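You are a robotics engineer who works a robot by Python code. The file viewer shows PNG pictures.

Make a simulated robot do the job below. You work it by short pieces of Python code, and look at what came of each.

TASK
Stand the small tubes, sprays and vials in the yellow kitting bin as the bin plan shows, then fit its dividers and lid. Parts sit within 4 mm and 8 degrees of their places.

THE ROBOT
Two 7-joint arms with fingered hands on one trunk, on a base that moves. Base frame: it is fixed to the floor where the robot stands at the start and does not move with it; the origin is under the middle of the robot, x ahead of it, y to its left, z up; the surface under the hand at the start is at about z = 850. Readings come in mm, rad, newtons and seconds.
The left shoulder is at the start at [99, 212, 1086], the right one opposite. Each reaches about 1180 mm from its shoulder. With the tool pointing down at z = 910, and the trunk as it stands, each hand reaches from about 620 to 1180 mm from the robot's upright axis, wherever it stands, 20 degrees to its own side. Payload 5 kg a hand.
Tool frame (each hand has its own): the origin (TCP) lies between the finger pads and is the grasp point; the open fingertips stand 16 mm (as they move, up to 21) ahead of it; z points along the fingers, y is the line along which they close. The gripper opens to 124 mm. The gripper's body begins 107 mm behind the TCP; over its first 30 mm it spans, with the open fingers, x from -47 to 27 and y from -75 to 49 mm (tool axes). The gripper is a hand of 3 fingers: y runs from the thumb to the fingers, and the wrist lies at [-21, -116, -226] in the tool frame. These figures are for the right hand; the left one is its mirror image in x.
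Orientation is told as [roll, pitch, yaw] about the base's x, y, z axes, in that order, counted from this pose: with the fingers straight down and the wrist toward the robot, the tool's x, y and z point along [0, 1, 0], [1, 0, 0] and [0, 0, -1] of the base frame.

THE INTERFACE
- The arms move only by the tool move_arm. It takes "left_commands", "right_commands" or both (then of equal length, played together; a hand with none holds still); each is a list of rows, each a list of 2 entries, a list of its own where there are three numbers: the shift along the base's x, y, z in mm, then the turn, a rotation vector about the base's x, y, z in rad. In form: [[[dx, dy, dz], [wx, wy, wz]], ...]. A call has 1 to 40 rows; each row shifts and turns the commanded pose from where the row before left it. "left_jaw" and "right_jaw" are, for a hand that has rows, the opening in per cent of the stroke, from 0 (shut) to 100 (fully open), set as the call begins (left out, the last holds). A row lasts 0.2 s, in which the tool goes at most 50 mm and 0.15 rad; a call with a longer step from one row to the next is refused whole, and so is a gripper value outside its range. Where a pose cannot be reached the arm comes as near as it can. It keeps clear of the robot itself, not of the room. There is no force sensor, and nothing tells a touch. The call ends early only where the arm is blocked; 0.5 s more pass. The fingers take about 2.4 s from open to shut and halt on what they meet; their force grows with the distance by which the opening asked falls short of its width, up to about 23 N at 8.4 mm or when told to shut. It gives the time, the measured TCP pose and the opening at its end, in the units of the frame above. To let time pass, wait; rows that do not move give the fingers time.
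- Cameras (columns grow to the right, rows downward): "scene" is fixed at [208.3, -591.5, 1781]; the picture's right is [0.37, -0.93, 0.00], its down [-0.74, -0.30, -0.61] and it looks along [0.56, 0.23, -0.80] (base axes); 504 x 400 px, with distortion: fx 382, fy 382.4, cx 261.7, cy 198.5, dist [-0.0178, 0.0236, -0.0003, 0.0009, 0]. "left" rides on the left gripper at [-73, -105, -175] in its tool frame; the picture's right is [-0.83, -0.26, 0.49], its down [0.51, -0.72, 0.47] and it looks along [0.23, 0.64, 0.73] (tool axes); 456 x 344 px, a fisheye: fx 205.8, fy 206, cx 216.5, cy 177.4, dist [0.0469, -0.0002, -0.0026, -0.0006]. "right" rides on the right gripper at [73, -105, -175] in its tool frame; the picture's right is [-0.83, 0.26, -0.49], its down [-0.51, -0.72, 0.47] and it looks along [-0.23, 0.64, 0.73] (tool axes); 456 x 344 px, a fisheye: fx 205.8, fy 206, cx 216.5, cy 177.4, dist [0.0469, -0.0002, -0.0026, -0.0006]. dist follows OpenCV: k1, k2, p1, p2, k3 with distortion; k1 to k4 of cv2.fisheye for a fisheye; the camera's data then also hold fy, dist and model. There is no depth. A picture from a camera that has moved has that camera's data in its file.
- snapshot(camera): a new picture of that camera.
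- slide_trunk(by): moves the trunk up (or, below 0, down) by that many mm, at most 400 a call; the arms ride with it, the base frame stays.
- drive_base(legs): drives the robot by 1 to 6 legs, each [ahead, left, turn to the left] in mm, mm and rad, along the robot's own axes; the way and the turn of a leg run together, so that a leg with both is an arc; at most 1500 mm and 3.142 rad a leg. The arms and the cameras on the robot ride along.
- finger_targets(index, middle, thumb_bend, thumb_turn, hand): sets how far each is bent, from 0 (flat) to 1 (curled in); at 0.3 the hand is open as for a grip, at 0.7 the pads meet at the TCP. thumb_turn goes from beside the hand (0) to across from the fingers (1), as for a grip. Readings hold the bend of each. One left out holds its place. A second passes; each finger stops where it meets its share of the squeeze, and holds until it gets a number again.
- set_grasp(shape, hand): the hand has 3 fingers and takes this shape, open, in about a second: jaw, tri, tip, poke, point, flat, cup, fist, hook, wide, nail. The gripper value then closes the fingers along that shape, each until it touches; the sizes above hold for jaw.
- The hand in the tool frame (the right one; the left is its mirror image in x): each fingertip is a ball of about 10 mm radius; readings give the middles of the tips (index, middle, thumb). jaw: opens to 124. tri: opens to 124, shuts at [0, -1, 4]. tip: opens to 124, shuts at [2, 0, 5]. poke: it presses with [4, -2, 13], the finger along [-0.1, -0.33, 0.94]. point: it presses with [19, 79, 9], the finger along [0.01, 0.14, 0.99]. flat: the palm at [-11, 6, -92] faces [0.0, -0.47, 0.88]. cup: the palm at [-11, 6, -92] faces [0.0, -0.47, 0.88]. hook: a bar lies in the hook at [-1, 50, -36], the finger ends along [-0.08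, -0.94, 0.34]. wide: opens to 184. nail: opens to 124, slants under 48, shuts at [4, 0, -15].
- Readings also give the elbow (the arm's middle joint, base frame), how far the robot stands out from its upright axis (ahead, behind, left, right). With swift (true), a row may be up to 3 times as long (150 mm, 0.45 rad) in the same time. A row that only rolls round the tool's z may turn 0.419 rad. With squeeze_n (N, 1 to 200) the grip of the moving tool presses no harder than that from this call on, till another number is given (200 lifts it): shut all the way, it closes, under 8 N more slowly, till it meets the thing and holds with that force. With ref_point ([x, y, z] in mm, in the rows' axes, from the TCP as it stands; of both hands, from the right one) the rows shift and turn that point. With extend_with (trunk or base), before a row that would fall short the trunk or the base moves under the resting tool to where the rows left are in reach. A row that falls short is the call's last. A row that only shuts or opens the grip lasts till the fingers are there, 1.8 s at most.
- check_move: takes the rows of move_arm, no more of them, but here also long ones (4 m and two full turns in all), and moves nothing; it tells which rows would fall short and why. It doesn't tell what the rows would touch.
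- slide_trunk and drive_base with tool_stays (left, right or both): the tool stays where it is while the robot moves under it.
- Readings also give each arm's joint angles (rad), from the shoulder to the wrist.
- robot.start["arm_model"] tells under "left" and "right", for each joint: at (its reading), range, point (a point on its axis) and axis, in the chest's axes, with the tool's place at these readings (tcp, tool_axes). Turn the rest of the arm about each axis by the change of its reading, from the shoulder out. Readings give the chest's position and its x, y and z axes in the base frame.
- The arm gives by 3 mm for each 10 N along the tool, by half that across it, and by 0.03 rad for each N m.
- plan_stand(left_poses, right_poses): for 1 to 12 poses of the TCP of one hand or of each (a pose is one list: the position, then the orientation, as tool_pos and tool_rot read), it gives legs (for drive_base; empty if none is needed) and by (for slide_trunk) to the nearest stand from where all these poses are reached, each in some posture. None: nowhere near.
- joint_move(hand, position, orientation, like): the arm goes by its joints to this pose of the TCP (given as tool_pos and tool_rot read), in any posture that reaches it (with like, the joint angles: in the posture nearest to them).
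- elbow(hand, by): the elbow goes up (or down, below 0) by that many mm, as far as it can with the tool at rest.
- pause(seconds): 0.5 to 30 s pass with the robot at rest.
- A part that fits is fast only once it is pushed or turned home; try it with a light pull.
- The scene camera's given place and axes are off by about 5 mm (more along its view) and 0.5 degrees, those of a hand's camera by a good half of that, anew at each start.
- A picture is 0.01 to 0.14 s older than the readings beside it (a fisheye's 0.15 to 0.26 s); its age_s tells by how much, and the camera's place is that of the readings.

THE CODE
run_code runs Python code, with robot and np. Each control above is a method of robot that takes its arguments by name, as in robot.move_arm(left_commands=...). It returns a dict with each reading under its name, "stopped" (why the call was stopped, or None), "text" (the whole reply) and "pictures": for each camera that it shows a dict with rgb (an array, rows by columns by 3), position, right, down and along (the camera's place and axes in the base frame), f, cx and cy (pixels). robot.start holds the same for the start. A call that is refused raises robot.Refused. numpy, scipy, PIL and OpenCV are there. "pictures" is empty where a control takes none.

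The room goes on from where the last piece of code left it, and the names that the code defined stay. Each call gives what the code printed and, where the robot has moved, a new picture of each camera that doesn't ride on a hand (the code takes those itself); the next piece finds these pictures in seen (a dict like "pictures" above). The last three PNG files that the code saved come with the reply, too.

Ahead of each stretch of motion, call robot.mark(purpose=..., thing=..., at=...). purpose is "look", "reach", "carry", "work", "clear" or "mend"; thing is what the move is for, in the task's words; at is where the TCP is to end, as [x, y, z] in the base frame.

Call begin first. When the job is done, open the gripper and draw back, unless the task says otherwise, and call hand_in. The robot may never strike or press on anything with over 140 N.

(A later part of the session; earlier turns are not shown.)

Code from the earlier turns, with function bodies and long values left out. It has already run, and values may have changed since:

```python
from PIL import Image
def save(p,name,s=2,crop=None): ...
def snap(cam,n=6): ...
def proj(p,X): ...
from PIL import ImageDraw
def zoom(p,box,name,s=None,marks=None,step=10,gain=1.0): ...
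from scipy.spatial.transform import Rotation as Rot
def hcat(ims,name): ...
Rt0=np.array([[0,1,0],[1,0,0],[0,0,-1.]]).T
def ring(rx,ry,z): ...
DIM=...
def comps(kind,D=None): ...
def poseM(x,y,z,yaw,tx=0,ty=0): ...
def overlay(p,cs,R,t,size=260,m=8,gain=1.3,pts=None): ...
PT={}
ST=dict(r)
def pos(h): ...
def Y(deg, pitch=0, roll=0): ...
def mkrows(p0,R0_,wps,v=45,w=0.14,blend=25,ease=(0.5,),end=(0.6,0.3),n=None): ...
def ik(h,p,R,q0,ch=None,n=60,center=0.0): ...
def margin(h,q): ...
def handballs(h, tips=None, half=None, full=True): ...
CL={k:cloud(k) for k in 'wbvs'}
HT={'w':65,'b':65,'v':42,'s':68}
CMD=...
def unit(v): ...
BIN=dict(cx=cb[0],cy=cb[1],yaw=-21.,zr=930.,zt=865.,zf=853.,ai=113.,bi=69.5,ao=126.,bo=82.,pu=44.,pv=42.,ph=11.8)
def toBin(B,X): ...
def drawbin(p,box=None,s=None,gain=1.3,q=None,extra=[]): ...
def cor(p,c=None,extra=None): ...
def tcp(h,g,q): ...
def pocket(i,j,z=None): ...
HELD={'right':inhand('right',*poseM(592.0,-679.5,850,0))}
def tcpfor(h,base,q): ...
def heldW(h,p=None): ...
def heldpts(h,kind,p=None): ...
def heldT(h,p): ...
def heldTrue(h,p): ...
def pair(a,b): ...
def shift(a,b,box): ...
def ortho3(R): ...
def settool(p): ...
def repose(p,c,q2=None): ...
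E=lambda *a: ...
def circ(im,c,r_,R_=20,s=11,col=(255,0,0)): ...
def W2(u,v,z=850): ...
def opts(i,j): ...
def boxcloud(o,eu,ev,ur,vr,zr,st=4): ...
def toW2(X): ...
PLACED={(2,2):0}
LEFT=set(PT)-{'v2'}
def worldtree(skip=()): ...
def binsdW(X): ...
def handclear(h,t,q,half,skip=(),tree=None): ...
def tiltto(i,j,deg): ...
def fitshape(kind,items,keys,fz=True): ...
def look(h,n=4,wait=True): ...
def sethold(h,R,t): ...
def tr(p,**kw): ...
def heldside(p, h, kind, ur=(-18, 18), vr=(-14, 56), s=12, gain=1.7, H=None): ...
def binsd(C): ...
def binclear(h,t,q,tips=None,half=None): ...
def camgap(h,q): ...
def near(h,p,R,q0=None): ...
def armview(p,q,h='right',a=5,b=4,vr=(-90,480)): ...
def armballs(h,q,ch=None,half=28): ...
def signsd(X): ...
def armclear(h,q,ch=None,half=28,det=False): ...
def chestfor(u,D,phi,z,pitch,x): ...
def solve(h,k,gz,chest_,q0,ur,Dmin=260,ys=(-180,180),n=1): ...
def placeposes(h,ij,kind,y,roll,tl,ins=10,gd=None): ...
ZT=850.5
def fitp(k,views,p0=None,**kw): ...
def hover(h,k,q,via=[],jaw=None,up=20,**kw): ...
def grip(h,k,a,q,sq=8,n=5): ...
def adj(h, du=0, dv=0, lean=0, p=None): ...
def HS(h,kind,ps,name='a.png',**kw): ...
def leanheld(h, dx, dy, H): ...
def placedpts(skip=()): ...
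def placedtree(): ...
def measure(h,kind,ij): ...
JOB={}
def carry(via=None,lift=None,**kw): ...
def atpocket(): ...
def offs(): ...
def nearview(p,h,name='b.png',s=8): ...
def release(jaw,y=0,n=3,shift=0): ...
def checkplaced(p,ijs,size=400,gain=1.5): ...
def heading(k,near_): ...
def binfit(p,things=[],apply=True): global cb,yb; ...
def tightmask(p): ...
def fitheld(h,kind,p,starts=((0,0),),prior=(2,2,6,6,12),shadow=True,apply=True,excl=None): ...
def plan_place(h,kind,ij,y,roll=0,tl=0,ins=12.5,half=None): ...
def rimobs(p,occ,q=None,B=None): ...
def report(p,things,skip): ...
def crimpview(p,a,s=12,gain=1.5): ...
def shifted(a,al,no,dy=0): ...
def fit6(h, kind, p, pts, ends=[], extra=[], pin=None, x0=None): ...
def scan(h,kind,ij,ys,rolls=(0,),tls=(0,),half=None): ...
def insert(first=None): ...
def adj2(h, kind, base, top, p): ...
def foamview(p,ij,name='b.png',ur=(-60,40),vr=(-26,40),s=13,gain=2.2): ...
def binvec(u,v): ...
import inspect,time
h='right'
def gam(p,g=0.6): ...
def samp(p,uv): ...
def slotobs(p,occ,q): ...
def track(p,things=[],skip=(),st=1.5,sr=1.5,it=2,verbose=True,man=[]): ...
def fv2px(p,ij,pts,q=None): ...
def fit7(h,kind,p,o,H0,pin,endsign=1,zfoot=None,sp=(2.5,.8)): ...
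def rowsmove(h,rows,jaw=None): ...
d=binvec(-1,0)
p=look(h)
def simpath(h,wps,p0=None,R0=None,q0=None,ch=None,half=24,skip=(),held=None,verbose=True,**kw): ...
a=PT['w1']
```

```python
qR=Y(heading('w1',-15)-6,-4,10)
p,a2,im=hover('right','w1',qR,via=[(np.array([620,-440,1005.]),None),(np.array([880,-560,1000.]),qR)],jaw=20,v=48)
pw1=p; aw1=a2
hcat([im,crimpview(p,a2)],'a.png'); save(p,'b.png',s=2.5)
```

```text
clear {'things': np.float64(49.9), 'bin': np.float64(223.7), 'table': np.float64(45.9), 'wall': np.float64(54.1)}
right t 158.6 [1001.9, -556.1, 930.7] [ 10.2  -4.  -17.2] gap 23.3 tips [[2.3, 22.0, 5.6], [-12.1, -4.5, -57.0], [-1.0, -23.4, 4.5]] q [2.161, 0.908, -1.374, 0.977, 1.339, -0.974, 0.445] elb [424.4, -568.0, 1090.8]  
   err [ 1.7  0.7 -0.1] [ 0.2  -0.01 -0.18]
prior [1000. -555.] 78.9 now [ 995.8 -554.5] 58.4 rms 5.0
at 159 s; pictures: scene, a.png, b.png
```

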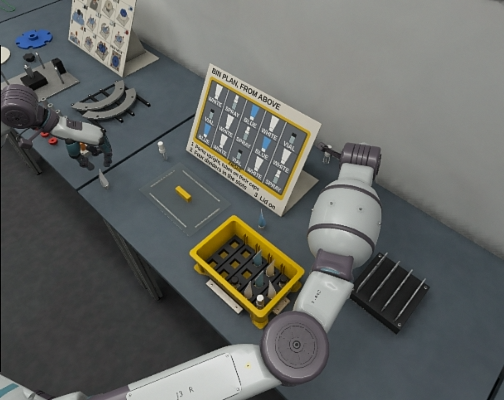

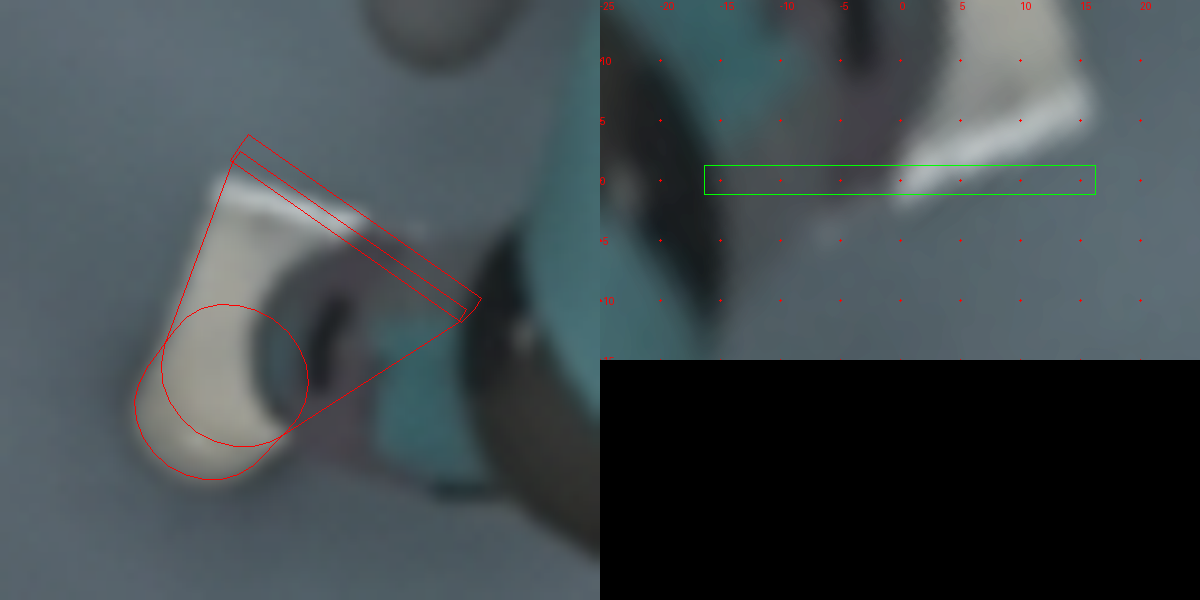

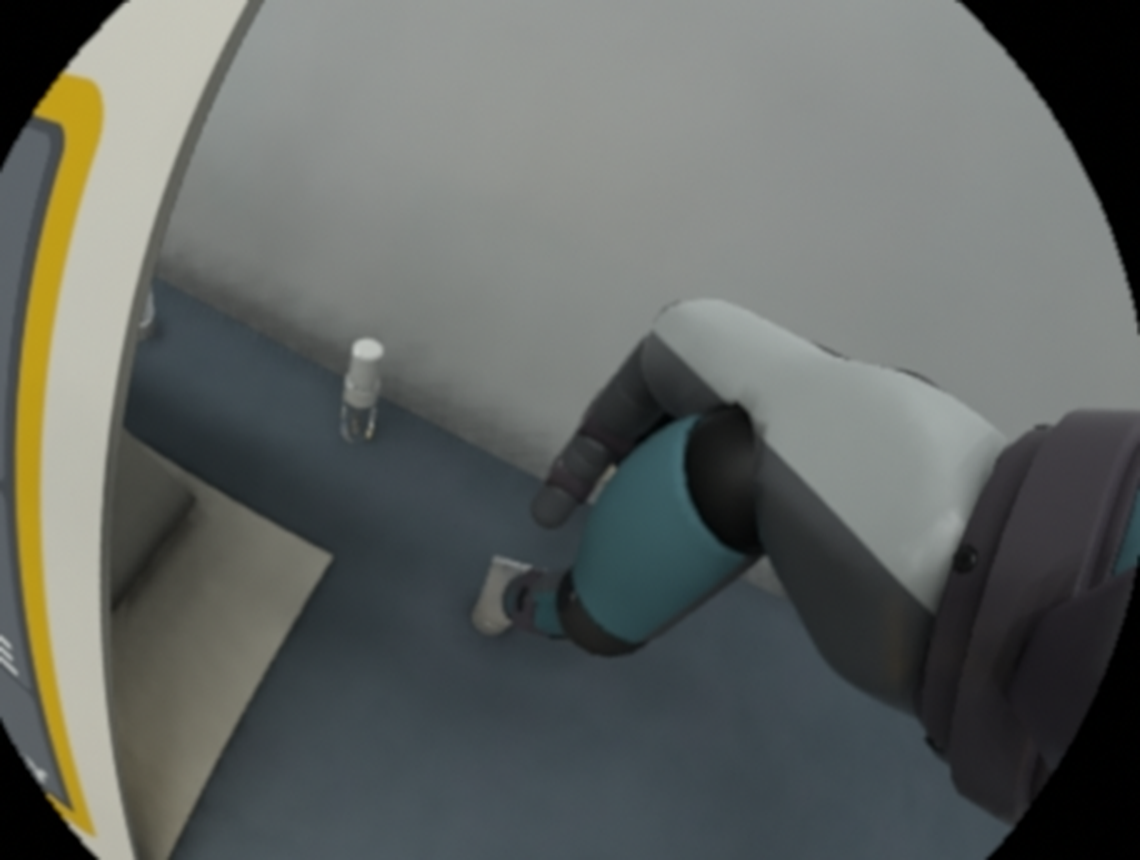

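```python
aw1=np.array([995.8,-554.5,np.radians(80),ZT]); PT['w1']=aw1
ps=snap('scene'); B0=dict(BIN); binfit(ps,placedpts(),apply=False)
pl=look('left',wait=False); a2,e=fitp('w5',[pl]); print(PT['w5'],a2,np.degrees(a2[2]),e)
hcat([overlay(pl,comps('w'),*poseM(a2[0],a2[1],ZT,a2[2]),size=600,m=14,gain=1.5),crimpview(pl,a2)],'a.png')
s2a,e=fitp('s2',[pw1,ps]); print('s2',PT['s2'],s2a,e, toW2([[s2a[0],s2a[1],850]]))
hcat([overlay(x_,comps('s'),*poseM(s2a[0],s2a[1],ZT,0),size=450,m=10,gain=1.5) for x_ in (pw1,ps)]+[overlay(pw1,comps('w'),*poseM(PT['w6'][0],PT['w6'][1],ZT,PT['w6'][2]),size=450,m=14,gain=1.5)],'b.png')
print(PT['w6'],PT['v3'])
```

```text
bin [ 623.78 -387.04  -20.51] moved (u,v) [ 0.15 -0.03] 4 35
[740.71106227 149.81598071   0.59143169 850.5       ] [740.44536666 149.52370196   0.61317075 850.5       ] 35.13209632917324 3.0149526098361172
s2 [1107.98770915 -463.81867608    0.          850.5       ] [1105.99730101 -463.54660866    0.          850.5       ] 14.661711296083265 [[133.57797762 109.727457   850.        ]]
[1155.55335384 -292.24978876    1.36165095  850.        ] [1196.93278063 -226.82378819    0.          850.        ]
at 159 s; pictures: a.png, b.png
```

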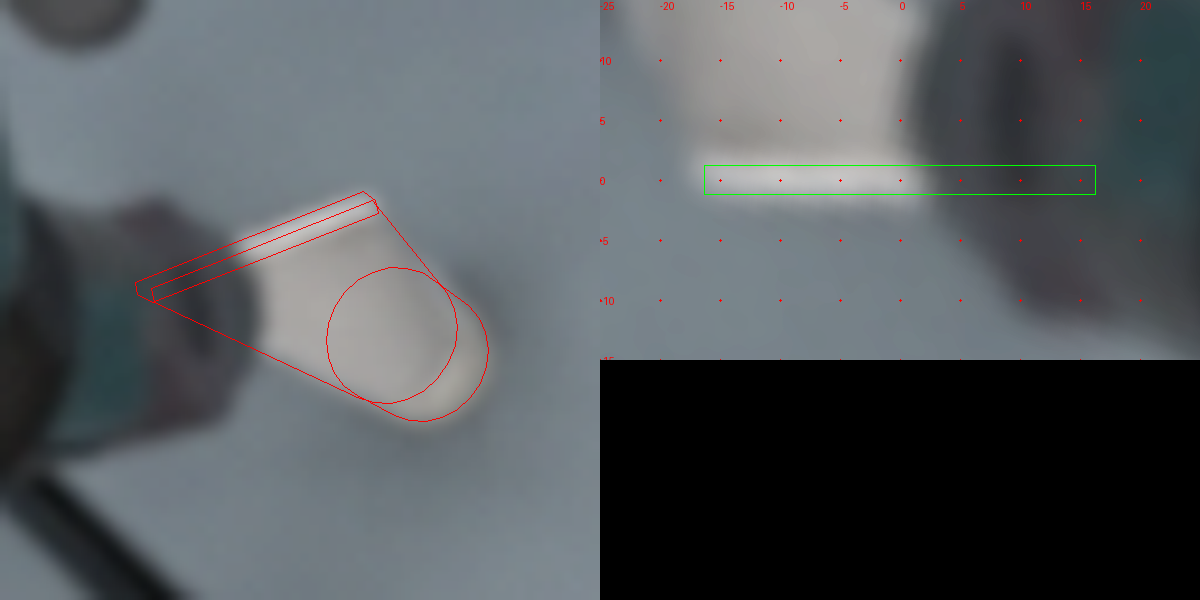

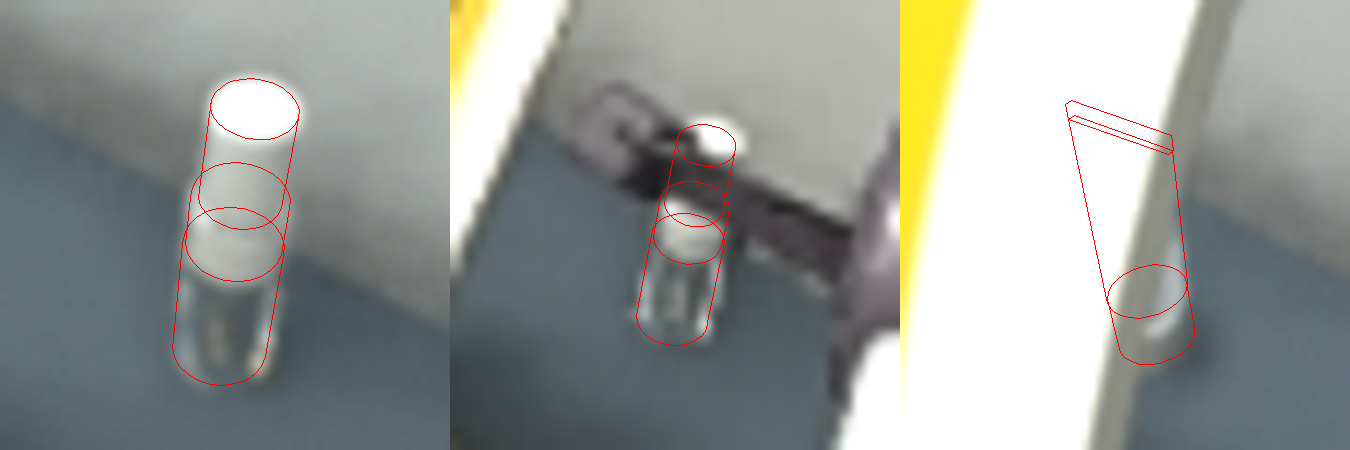

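```python
PT['s2']=s2a
h='left'; qL=Y(-49,-4,0)
robot.mark(purpose='reach',thing='white tube',at=tcp(h,[a2[0],a2[1],ZT+56.5],qL).tolist())
Pg=grip(h,'w5',a2,qL)
print(HELD[h])
heldside(gam(Pg,.8),h,'w',ur=(-25,25),vr=(-30,80),s=9,gain=1.1).save('a.png')
c=proj(cor(Pg),heldW(h,Pg)[1])[0].astype(int); print(c)
zoom(gam(Pg,.8),(c[0]-55,c[1]-45,c[0]+25,c[1]+25),'b.png',s=13,step=5)
```

```text
left t 162.4 [741.6, 150.7, 910.6] [ -0.1  -4.  -49. ] gap 0.2 tips [[-2.5, 8.3, 5.3], [13.1, -5.4, -68.6], [0.3, -15.1, 2.7]] q [1.848, 0.942, -1.026, 1.951, 1.41, -1.168, 0.084] elb [389.4, 581.6, 995.4]  
   err [-0.1  1.1 -0.5]
(array([[ 0.99474528,  0.1023759 , -0.00099755],
       [ 0.10219464, -0.9923025 ,  0.06994285],
       [ 0.00617059, -0.06967726, -0.9975505 ]]), array([-0.93948621, -4.95272898, 60.3623995 ]))
[240 233]
at 162 s; pictures: scene, a.png, b.png
```

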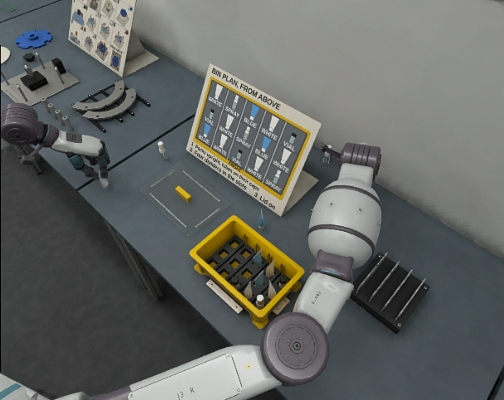

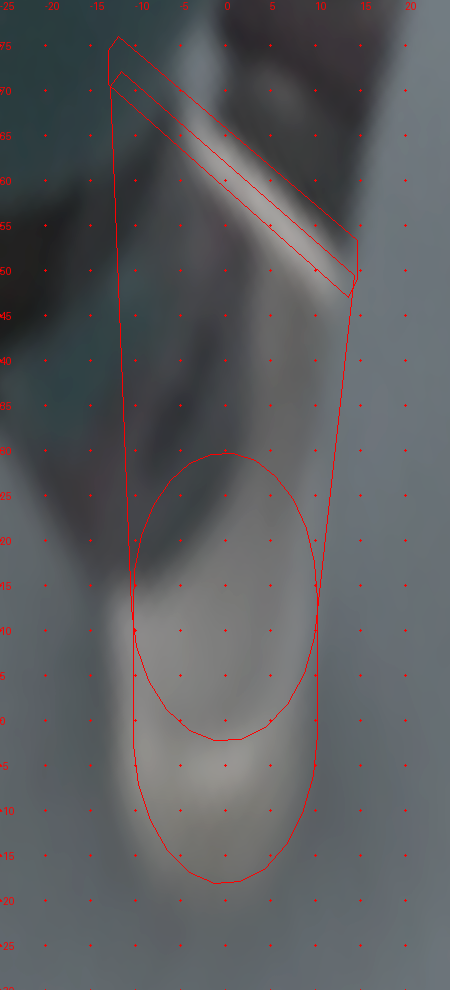

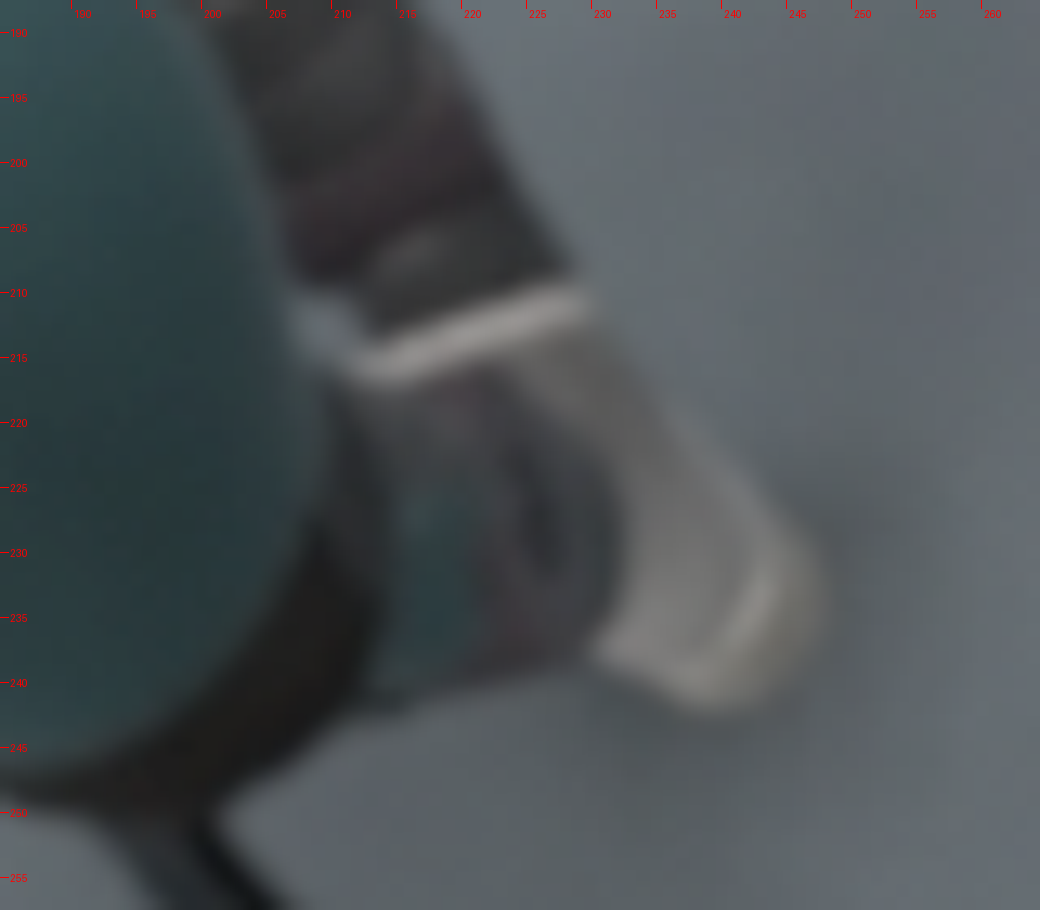

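```python
DIM['tube']['hc']=12
adj2(h,'w',(-1.2,-1.7),(-1.2,-2.3),Pg)
t,q,ax=plan_place(h,'w',(1,1),-84); JOB['up']=15.5
print(t,q.as_euler('xyz',degrees=True))
p0=CMD[h][0]
simpath(h,[(p0+[0,0,45],None),(np.array([p0[0]-20,p0[1]-80,1015]),None),(t+[0,0,98],q),(t+ax*15.5,q)],held='w',half=14)
p=carry(via=[(p0+[0,0,45],None),(np.array([p0[0]-20,p0[1]-80,1015]),None)],v=46)
def views(p,ij=None):
    ij=ij or JOB['ij']; h=JOB['h']
    foamview(gam(p,.65),ij,'b.png',ur=(-32,32),vr=(-24,24),s=18,gain=1.55)
    c=proj(cor(p),heldTrue(h,p)[1])[0].astype(int)
    hcat([heldside(gam(p,.7),h,JOB['kind'],ur=(-22,22),vr=(-30,80),s=8,gain=1.2),drawbin(gam(p,.8),box=(c[0]-62,c[1]-62,c[0]+62,c[1]+62),s=7,gain=1.2)],'a.png')
    # predicted outline of the foot in the foam picture
    R,b=heldTrue(h,p); r_=10.2 if JOB['kind'] in 'wb' else 10.; X=ring(r_,r_,0)@R.T+b; cq=cor(p)['position']; Xp=cq+(X-cq)*((BIN['zt']-cq[2])/(X[:,2]-cq[2]))[:,None]
    uv=(toBin(BIN,Xp)-toBin(BIN,pocket(*ij)))[:,:2]; im=Image.open('b.png'); d=ImageDraw.Draw(im)
    for u,v in uv: d.ellipse([(u+32)*18-2,(24-v)*18-2,(u+32)*18+2,(24-v)*18+2],fill=(255,0,255))
    d.rectangle([(32-11.25)*18,(24-11.25)*18,(32+11.25)*18,(24+11.25)*18],outline=(0,255,0),width=2); im.save('b.png')
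    cB=(toBin(BIN,cq)-toBin(BIN,pocket(*ij,BIN['zt'])))[0]; print('foot seen at',uv.mean(0).round(1),'height',round(b[2]-BIN['zt'],1),'slope',(cB[:2]/cB[2]).round(2),ST[h+'_fingertips'])
views(p)
```

```text
foot [-0.4 -6.4 60.3] grip [-0.9 -3.1  3.9] tips mid [-1.1 -3.4  4. ]
tilt 0.0 bin (np.float64(30.8), array([ -1., -33., -44.])) parts 21.1
[ 639.4611032  -348.55411833  914.86612823] [  -0.45679138   -3.33070165 -104.46427625]
{'sign': (209.0, 0.98), 'wall': (441.0, 0.87), 'bin': (36.0, 0.98), 'things': (126.0, 0.98), 'placed': (27.0, 0.98), 'held': (120.0, 0.98), 'margin': (0.38, 0.84), '-err': (-0.0, 0.42)} q [ 2.03 -0.   -1.21  1.43  1.65 -1.26 -0.46] cam (44, 98) elb [ 572.  175. 1016.]
left t 166.3 [639.3, -348.2, 928.9] [  -0.4   -3.3 -104.5] gap 0.2 tips [[-2.5, 8.3, 5.3], [12.8, -3.7, -70.7], [-0.5, -13.6, 2.9]] q [2.044, 0.003, -1.241, 1.428, 1.674, -1.237, -0.461] elb [573.5, 179.8, 1025.1]  
   err [-0.2  0.4 -1.5] [-0.01 -0.06  0.02]
track pk 1 rim 17 slot 22 rms 0.5 tcp [ 639.9 -348.5  930.2] minus cmd [ 0.4  0.  -0.2] [-0.    0.01  0.01]
  slots {-66: [(-54, 0.0), (-48, 0.0), (-42, 0.0), (-36, -0.1), (-30, -0.1), (-24, 0.1), (-18, -0.1), (-12, -0.1), (-6, 0.1), (0, 0.2), (6, 0.0), (12, 0.1), (18, 0.1), (24, 0.0), (30, 0.2), (36, -0.0), (42, -0.1), (48, -0.1), (54, -0.2)], -22: [(-24, 0.1), (-18, 0.2), (-12, 0.2)]}
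foot off (u,v,z) [-0.16  0.43 -0.2 ]
foot seen at [1.2 1.4] height 2.8 slope [-0.46 -0.34] [[-2.5, 8.3, 5.3], [12.8, -3.7, -70.7], [-0.5, -13.6, 2.9]]
at 167 s; pictures: scene, a.png, b.png
```

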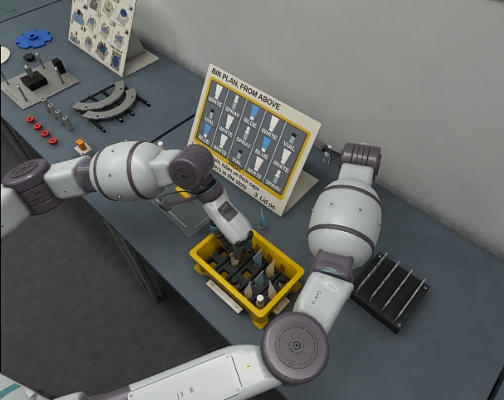

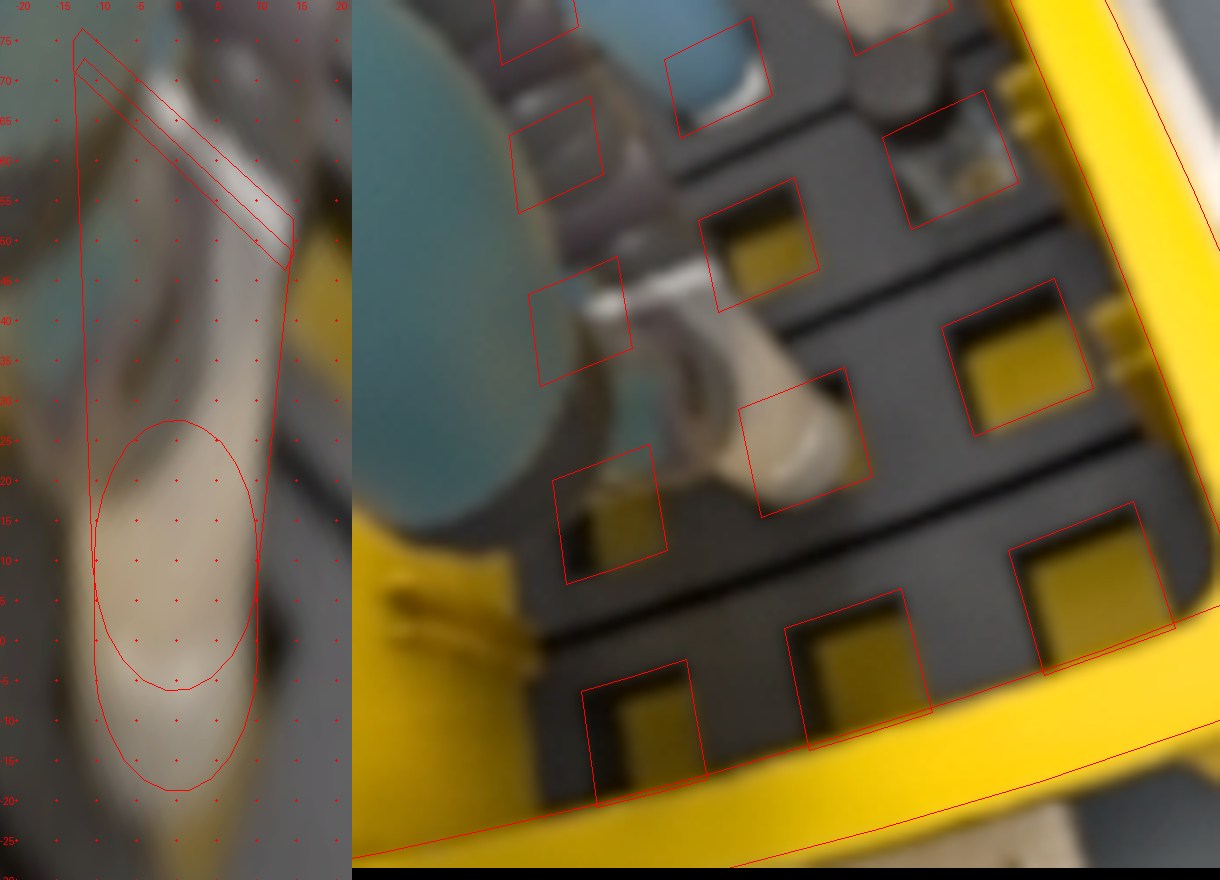

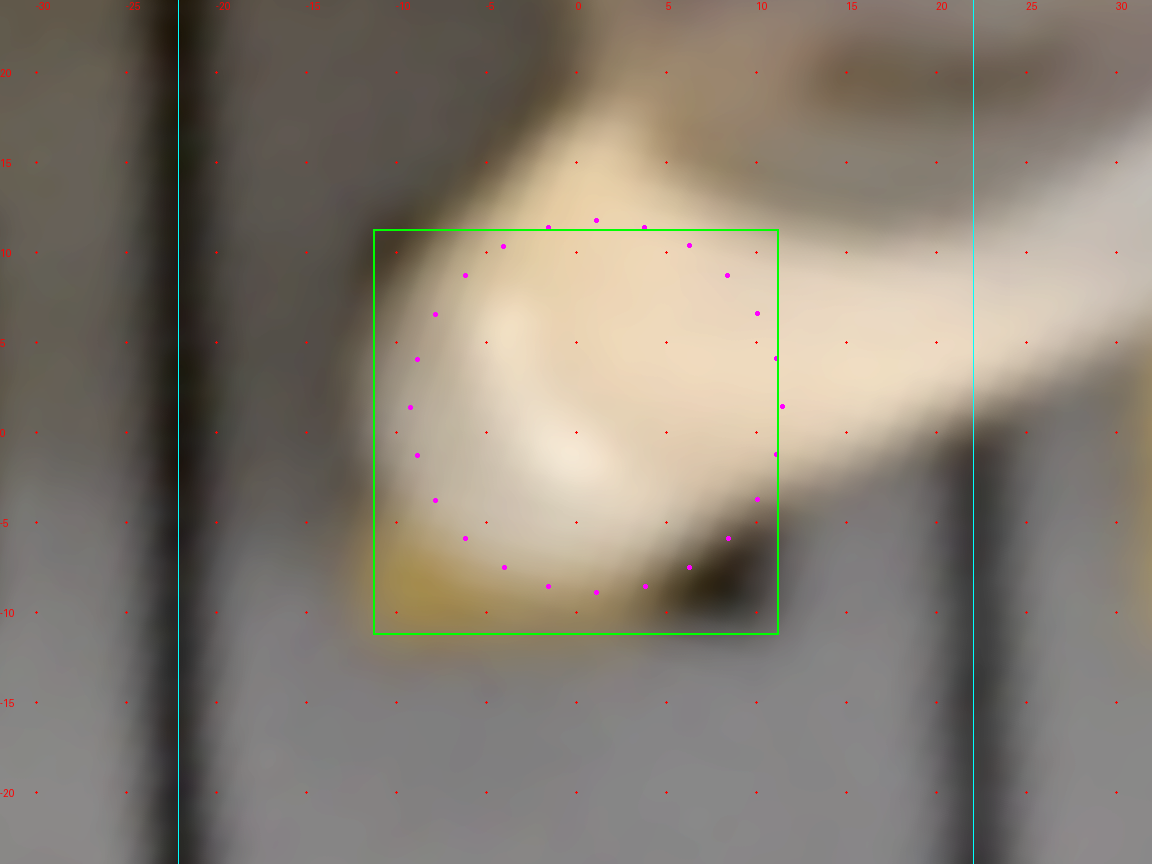

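```python
def fixfoot(du,dv,top=(0,0)):
    h=JOB['h']; p=JOB['p']; R,b=heldTrue(h,p); H=HT[JOB['kind']]; b2=b+binvec(du,dv); t2=b+R[:,2]*H+binvec(*top); n=unit(t2-b2); R2=Rot.from_rotvec(np.cross(R[:,2],n)).as_matrix()@R
    Rt=p['true'][1].as_matrix()@Rt0; HELD[h]=(Rt.T@R2,Rt.T@(b2-p['true'][0]))
def put(aim=(0,0),first=6.3,drift=(0,0)):
    h=JOB['h']; offs(); d=JOB['d']+binvec(*aim); ax=JOB['ax']; z0=JOB['p']['true'][0][2]-CMD[h][0][2]; tips0=np.array(ST[h+'_fingertips'])
    rowsmove(h,[d-ax*.3,-ax*2.5,-ax*(first-2.8)])
    dz=np.mean([robot.snapshot(camera=h)[h+'_tool_pos'][2]])-CMD[h][0][2]; dt=np.abs(np.array(ST[h+'_fingertips'])-tips0)[[0,2]].max()
    p=look(h,wait=False) ; print('after first: dz',round(dz,1),'was',round(z0,1),'tips',ST[h+'_fingertips'],ST[h+'_finger_gap'])
    JOB['p1']=p; JOB['rest']=JOB['up']-first
    if dz-z0>1.9 or dt>1.9: print('CAUGHT?'); return False
    rest=JOB['rest']; rowsmove(h,[(-ax*rest+binvec(*drift))/2]*2); dz=pos(h)[2]-CMD[h][0][2]
    print('after rest: dz',round(dz,1),'tips',ST[h+'_fingertips'],ST[h+'_finger_gap']); return dz-z0<2.5
fixfoot(-2.2,0,top=(1,0))
ok=put(aim=(-.2,-.2),drift=(-1,0))
if ok:
    release(9,y=0,n=3)
    p=look(h); tr(p,things=placedpts(),skip=list(PLACED)); checkplaced(p,[(1,1),(2,2),(0,2)],size=420).save('a.png'); drawbin(p).save('b.png')
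else:
    p=measure(h,'w',(1,1)); views(p)
```

```text
foot off (u,v,z) [-2.36  0.43 -0.2 ]
Traceback (most recent call last):
  File "code120", line 14, in <module>
    ok=put(aim=(-.2,-.2),drift=(-1,0))
  File "code120", line 7, in put
    dz=np.mean([robot.snapshot(camera=h)[h+'_tool_pos'][2]])-CMD[h][0][2]; dt=np.abs(np.array(ST[h+'_fingertips'])-tips0)[[0,2]].max()
                ~~~~~~~~~~~~~~~~~~~~~~~~^^^^^^^^^^^^^^^
KeyError: 'left_tool_pos'
at 168 s; pictures: scene
```

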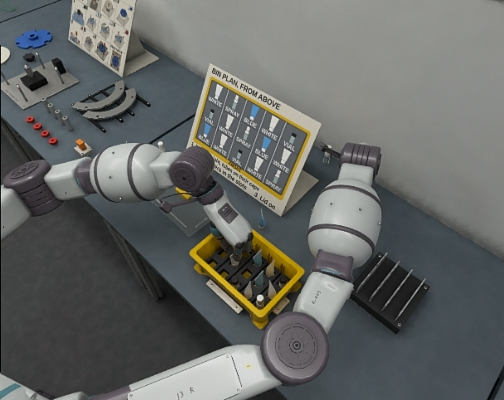

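```python
print(pos(h)-CMD[h][0],ST[h+'_fingertips'],ST[h+'_finger_gap'])
p=look(h,wait=False); tr(p,things=[heldpts(h,'w',p)]+placedpts(),skip=list(PLACED)+[(1,1)]); views(p)
def put(aim=(0,0),first=6.3,drift=(0,0)):
    h=JOB['h']; offs(); d=JOB['d']+binvec(*aim); ax=JOB['ax']; z0=(JOB['p']['true'][0][2]+pos(h)[2])/2-CMD[h][0][2]; tips0=np.array(ST[h+'_fingertips'])
    rowsmove(h,[d-ax*.3,-ax*2.5,-ax*(first-2.8)])
    dz=pos(h)[2]-CMD[h][0][2]; dt=np.abs(np.array(ST[h+'_fingertips'])-tips0)[[0,2]].max()
    print('after first: dz',round(dz,1),'was',round(z0,1),'tips',ST[h+'_fingertips'],ST[h+'_finger_gap'])
    JOB['rest']=JOB['up']-first
    if dz-z0>1.8 or dt>2.1: print('CAUGHT?'); return False
    return putrest(drift,z0)
def putrest(drift=(0,0),z0=-.5):
    h=JOB['h']; ax=JOB['ax']; rest=JOB['rest']; rowsmove(h,[(-ax*rest+binvec(*drift))/2]*2); dz=pos(h)[2]-CMD[h][0][2]
    print('after rest: dz',round(dz,1),'tips',ST[h+'_fingertips'],ST[h+'_finger_gap']); return dz-z0<2.5
```

```text
[1.68356173 2.25722414 0.03387168] [[-2.5, 8.3, 5.3], [12.8, -3.7, -70.7], [-0.5, -13.6, 2.9]] 0.2
track pk 1 rim 24 slot 21 rms 0.86 tcp [ 639.2 -350.5  924.8] minus cmd [ 1.  -0.1  0.5] [ 0.01 -0.01  0.01]
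  slots {-66: [(-54, 0.1), (-48, 0.1), (-42, 0.1), (-36, -0.1), (-30, 0.1), (-24, 0.2), (-18, -0.0), (-12, 0.0), (6, 0.2), (12, 0.1), (18, 0.1), (24, 0.1), (30, 0.2), (36, 0.1), (42, -0.0), (48, -0.0), (54, -0.0)], -22: [(-24, 0.2), (-18, 0.1), (-12, -0.0)], 22: [(-18, 0.1)]}
foot seen at [-1.5 -0.4] height -2.6 slope [-0.46 -0.35] [[-2.5, 8.3, 5.3], [12.8, -3.7, -70.7], [-0.5, -13.6, 2.9]]
at 168 s; pictures: a.png, b.png
```

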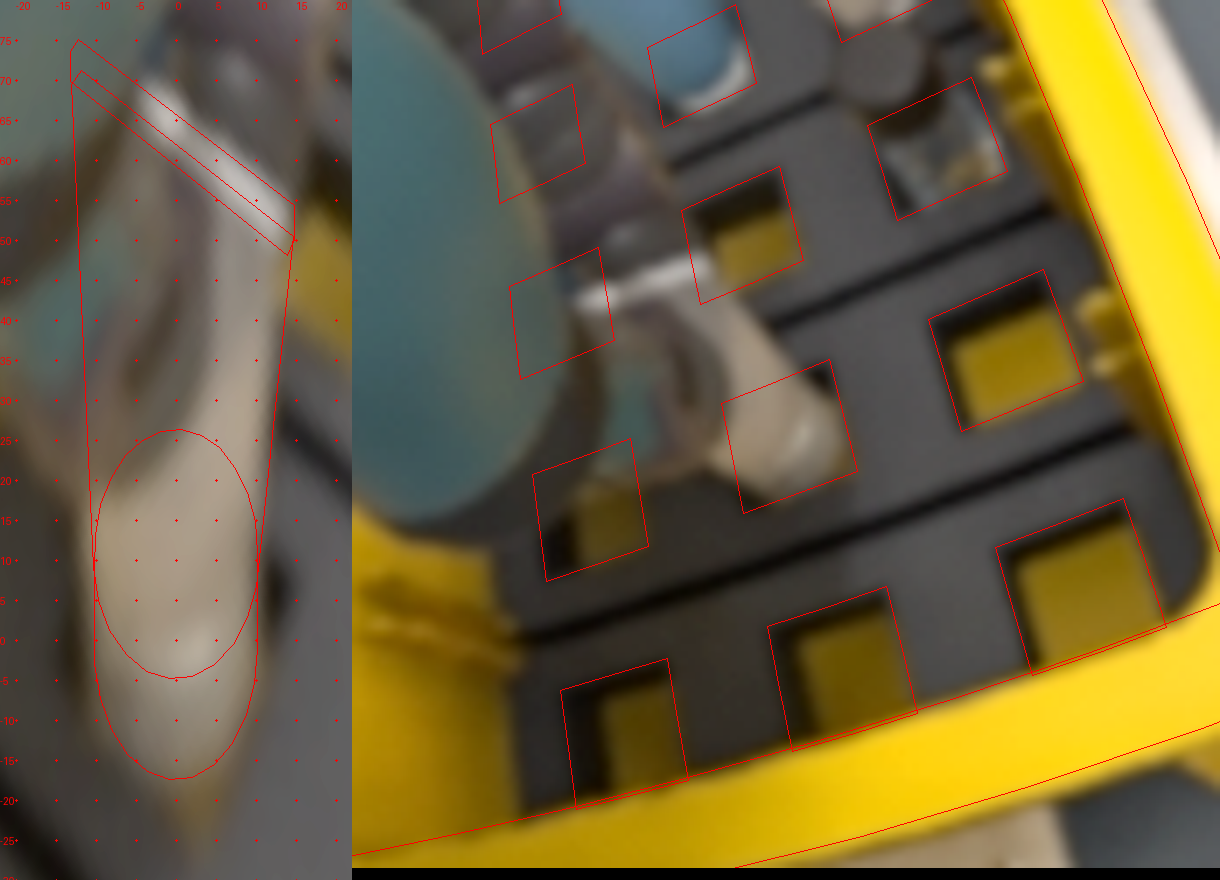

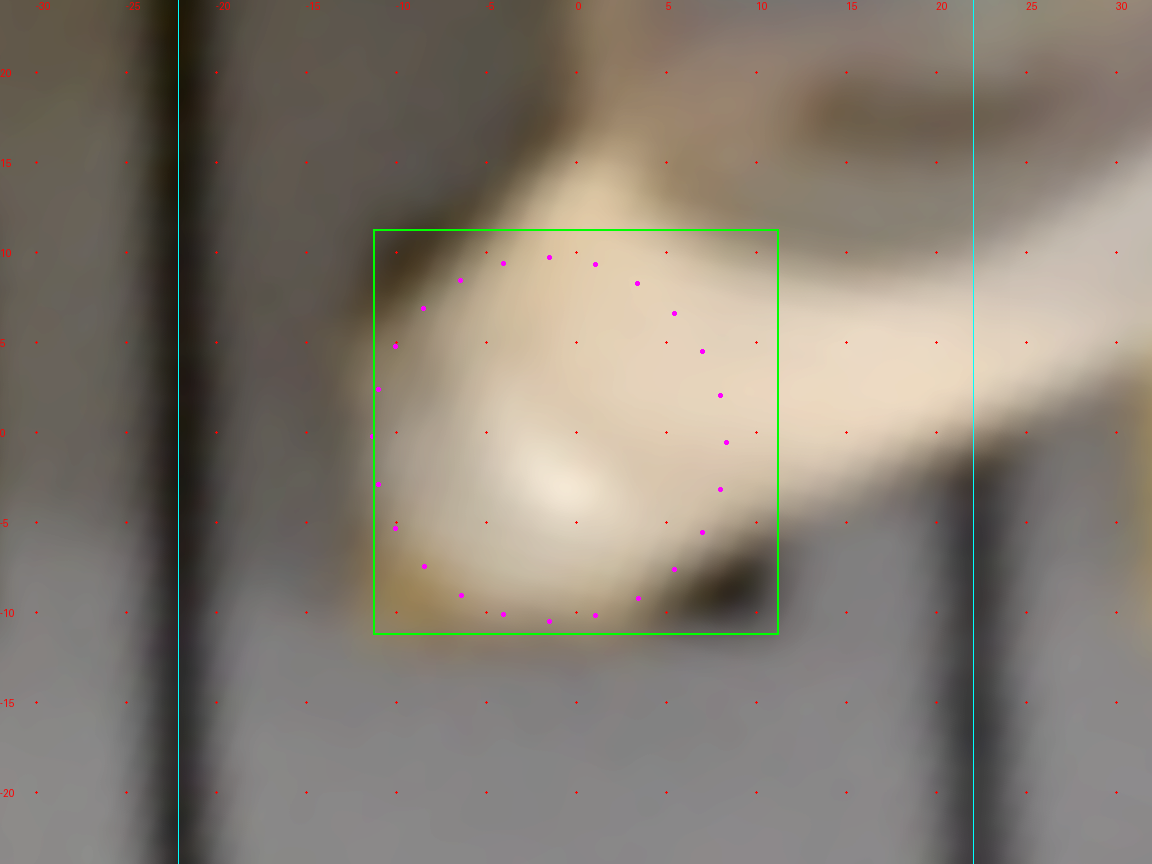

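```python
JOB['rest']=9.7
ok=putrest(drift=(-1.2,-.4))
if ok:
    release(9,y=0,n=3)
    p=look(h); tr(p,things=placedpts(),skip=list(PLACED)); checkplaced(p,[(1,1),(2,2),(2,3)],size=420).save('a.png'); drawbin(p).save('b.png')
# which grips reach the spray by the wall from this stand?
a=PT['s2']; q0=np.array(ST['right_joint angles'])
for hd in (-20,0,20,40,60,70,85):
    o=[]
    for ro in (0,-10,-20,-30,-40):
        R=Y(hd,0,ro); t=tcp('right',[a[0],a[1],ZT+61.5],R); best=None
        for qs in (q0,np.array([2.1,1.2,-1.3,1.,2.2,-1.3,-.9])):
            q,e,pts=ik('right',t,R,qs,n=80,center=.2); c=armclear('right',q,det=True)
            if best is None or e<best[0]-.3: best=(round(e),round(margin('right',q),2),float(c['sign'][0]),float(c['wall'][0]))
        o.append((ro,)+best)
    print(hd,o)
```

```text
after rest: dz 0.4 tips [[-2.5, 8.3, 5.3], [12.8, -3.7, -70.7], [-0.5, -13.6, 2.9]] 0.2
left t 170.6 [638.1, -349.3, 914.7] [  -0.3   -3.3 -104.5] gap 12.3 tips [[-3.5, 14.8, 4.9], [12.6, -4.0, -57.9], [0.2, -16.0, 3.6]] q [2.025, 0.005, -1.248, 1.429, 1.658, -1.227, -0.468] elb [571.6, 180.7, 1015.1]  
   err [-0.1 -0.2  0.1] None
track pk 6 rim 23 slot 19 rms 0.77 tcp [ 638.7 -349.9  968.7] minus cmd [ 0.6 -0.8  0.7] [-0.01 -0.    0.02]
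  slots {-66: [(-54, 0.0), (-48, 0.2), (-42, 0.1), (-36, 0.0), (-30, 0.1), (-24, 0.1), (-18, 0.1), (12, 0.2), (18, 0.2), (24, 0.2), (30, 0.3), (36, 0.2), (42, 0.2), (48, 0.1), (54, 0.2)], -22: [(-24, 0.2), (-18, 0.0)], 22: [(-18, 0.2), (18, 0.3)]}
-20 [(0, 1, np.float64(0.12), -24.8, -17.9), (-10, 6, np.float64(0.03), -29.1, -12.7), (-20, 11, np.float64(0.4), -31.2, -0.7), (-30, 45, np.float64(0.21), -40.6, -0.7), (-40, 127, np.float64(0.54), -31.5, 23.3)]
0 [(0, 14, np.float64(0.0), -18.6, -10.3), (-10, 1, np.float64(0.12), -23.1, -15.3), (-20, 0, np.float64(0.39), -30.6, -10.1), (-30, 0, np.float64(0.5), -29.2, -7.8), (-40, 0, np.float64(0.56), -30.6, -5.9)]
20 [(0, 77, np.float64(0.04), -12.1, 18.7), (-10, 16, np.float64(0.06), -19.2, -0.4), (-20, 0, np.float64(0.42), -28.7, 0.7), (-30, 0, np.float64(0.65), -25.5, 4.6), (-40, 0, np.float64(0.79), -33.8, 4.9)]
40 [(0, 150, np.float64(0.01), 14.3, 93.9), (-10, 131, np.float64(0.34), -10.7, 45.9), (-20, 5, np.float64(0.04), -17.2, 18.0), (-30, 0, np.float64(0.61), -22.9, 12.8), (-40, 0, np.float64(0.83), -34.9, 12.6)]
60 [(0, 150, np.float64(0.0), 406.0, 374.3), (-10, 150, np.float64(0.0), 487.1, 191.2), (-20, 146, np.float64(0.4), -1.1, 73.6), (-30, 0, np.float64(0.29), -0.0, 22.2), (-40, 0, np.float64(0.7), -2.2, 22.0)]
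70 [(0, 150, np.float64(0.05), -10.1, 97.8), (-10, 150, np.float64(0.0), 323.5, 35.2), (-20, 64, np.float64(0.69), -22.9, 130.4), (-30, 30, np.float64(0.09), 14.4, 42.6), (-40, 0, np.float64(0.54), 17.6, 26.2)]
85 [(0, 150, np.float64(0.21), 85.7, 147.7), (-10, 150, np.float64(0.0), -28.3, 102.3), (-20, 91, np.float64(0.0), 517.5, 357.2), (-30, 58, np.float64(0.65), -18.4, 182.9), (-40, 17, np.float64(0.43), 27.3, 41.8)]
at 172 s; pictures: scene, a.png, b.png
```

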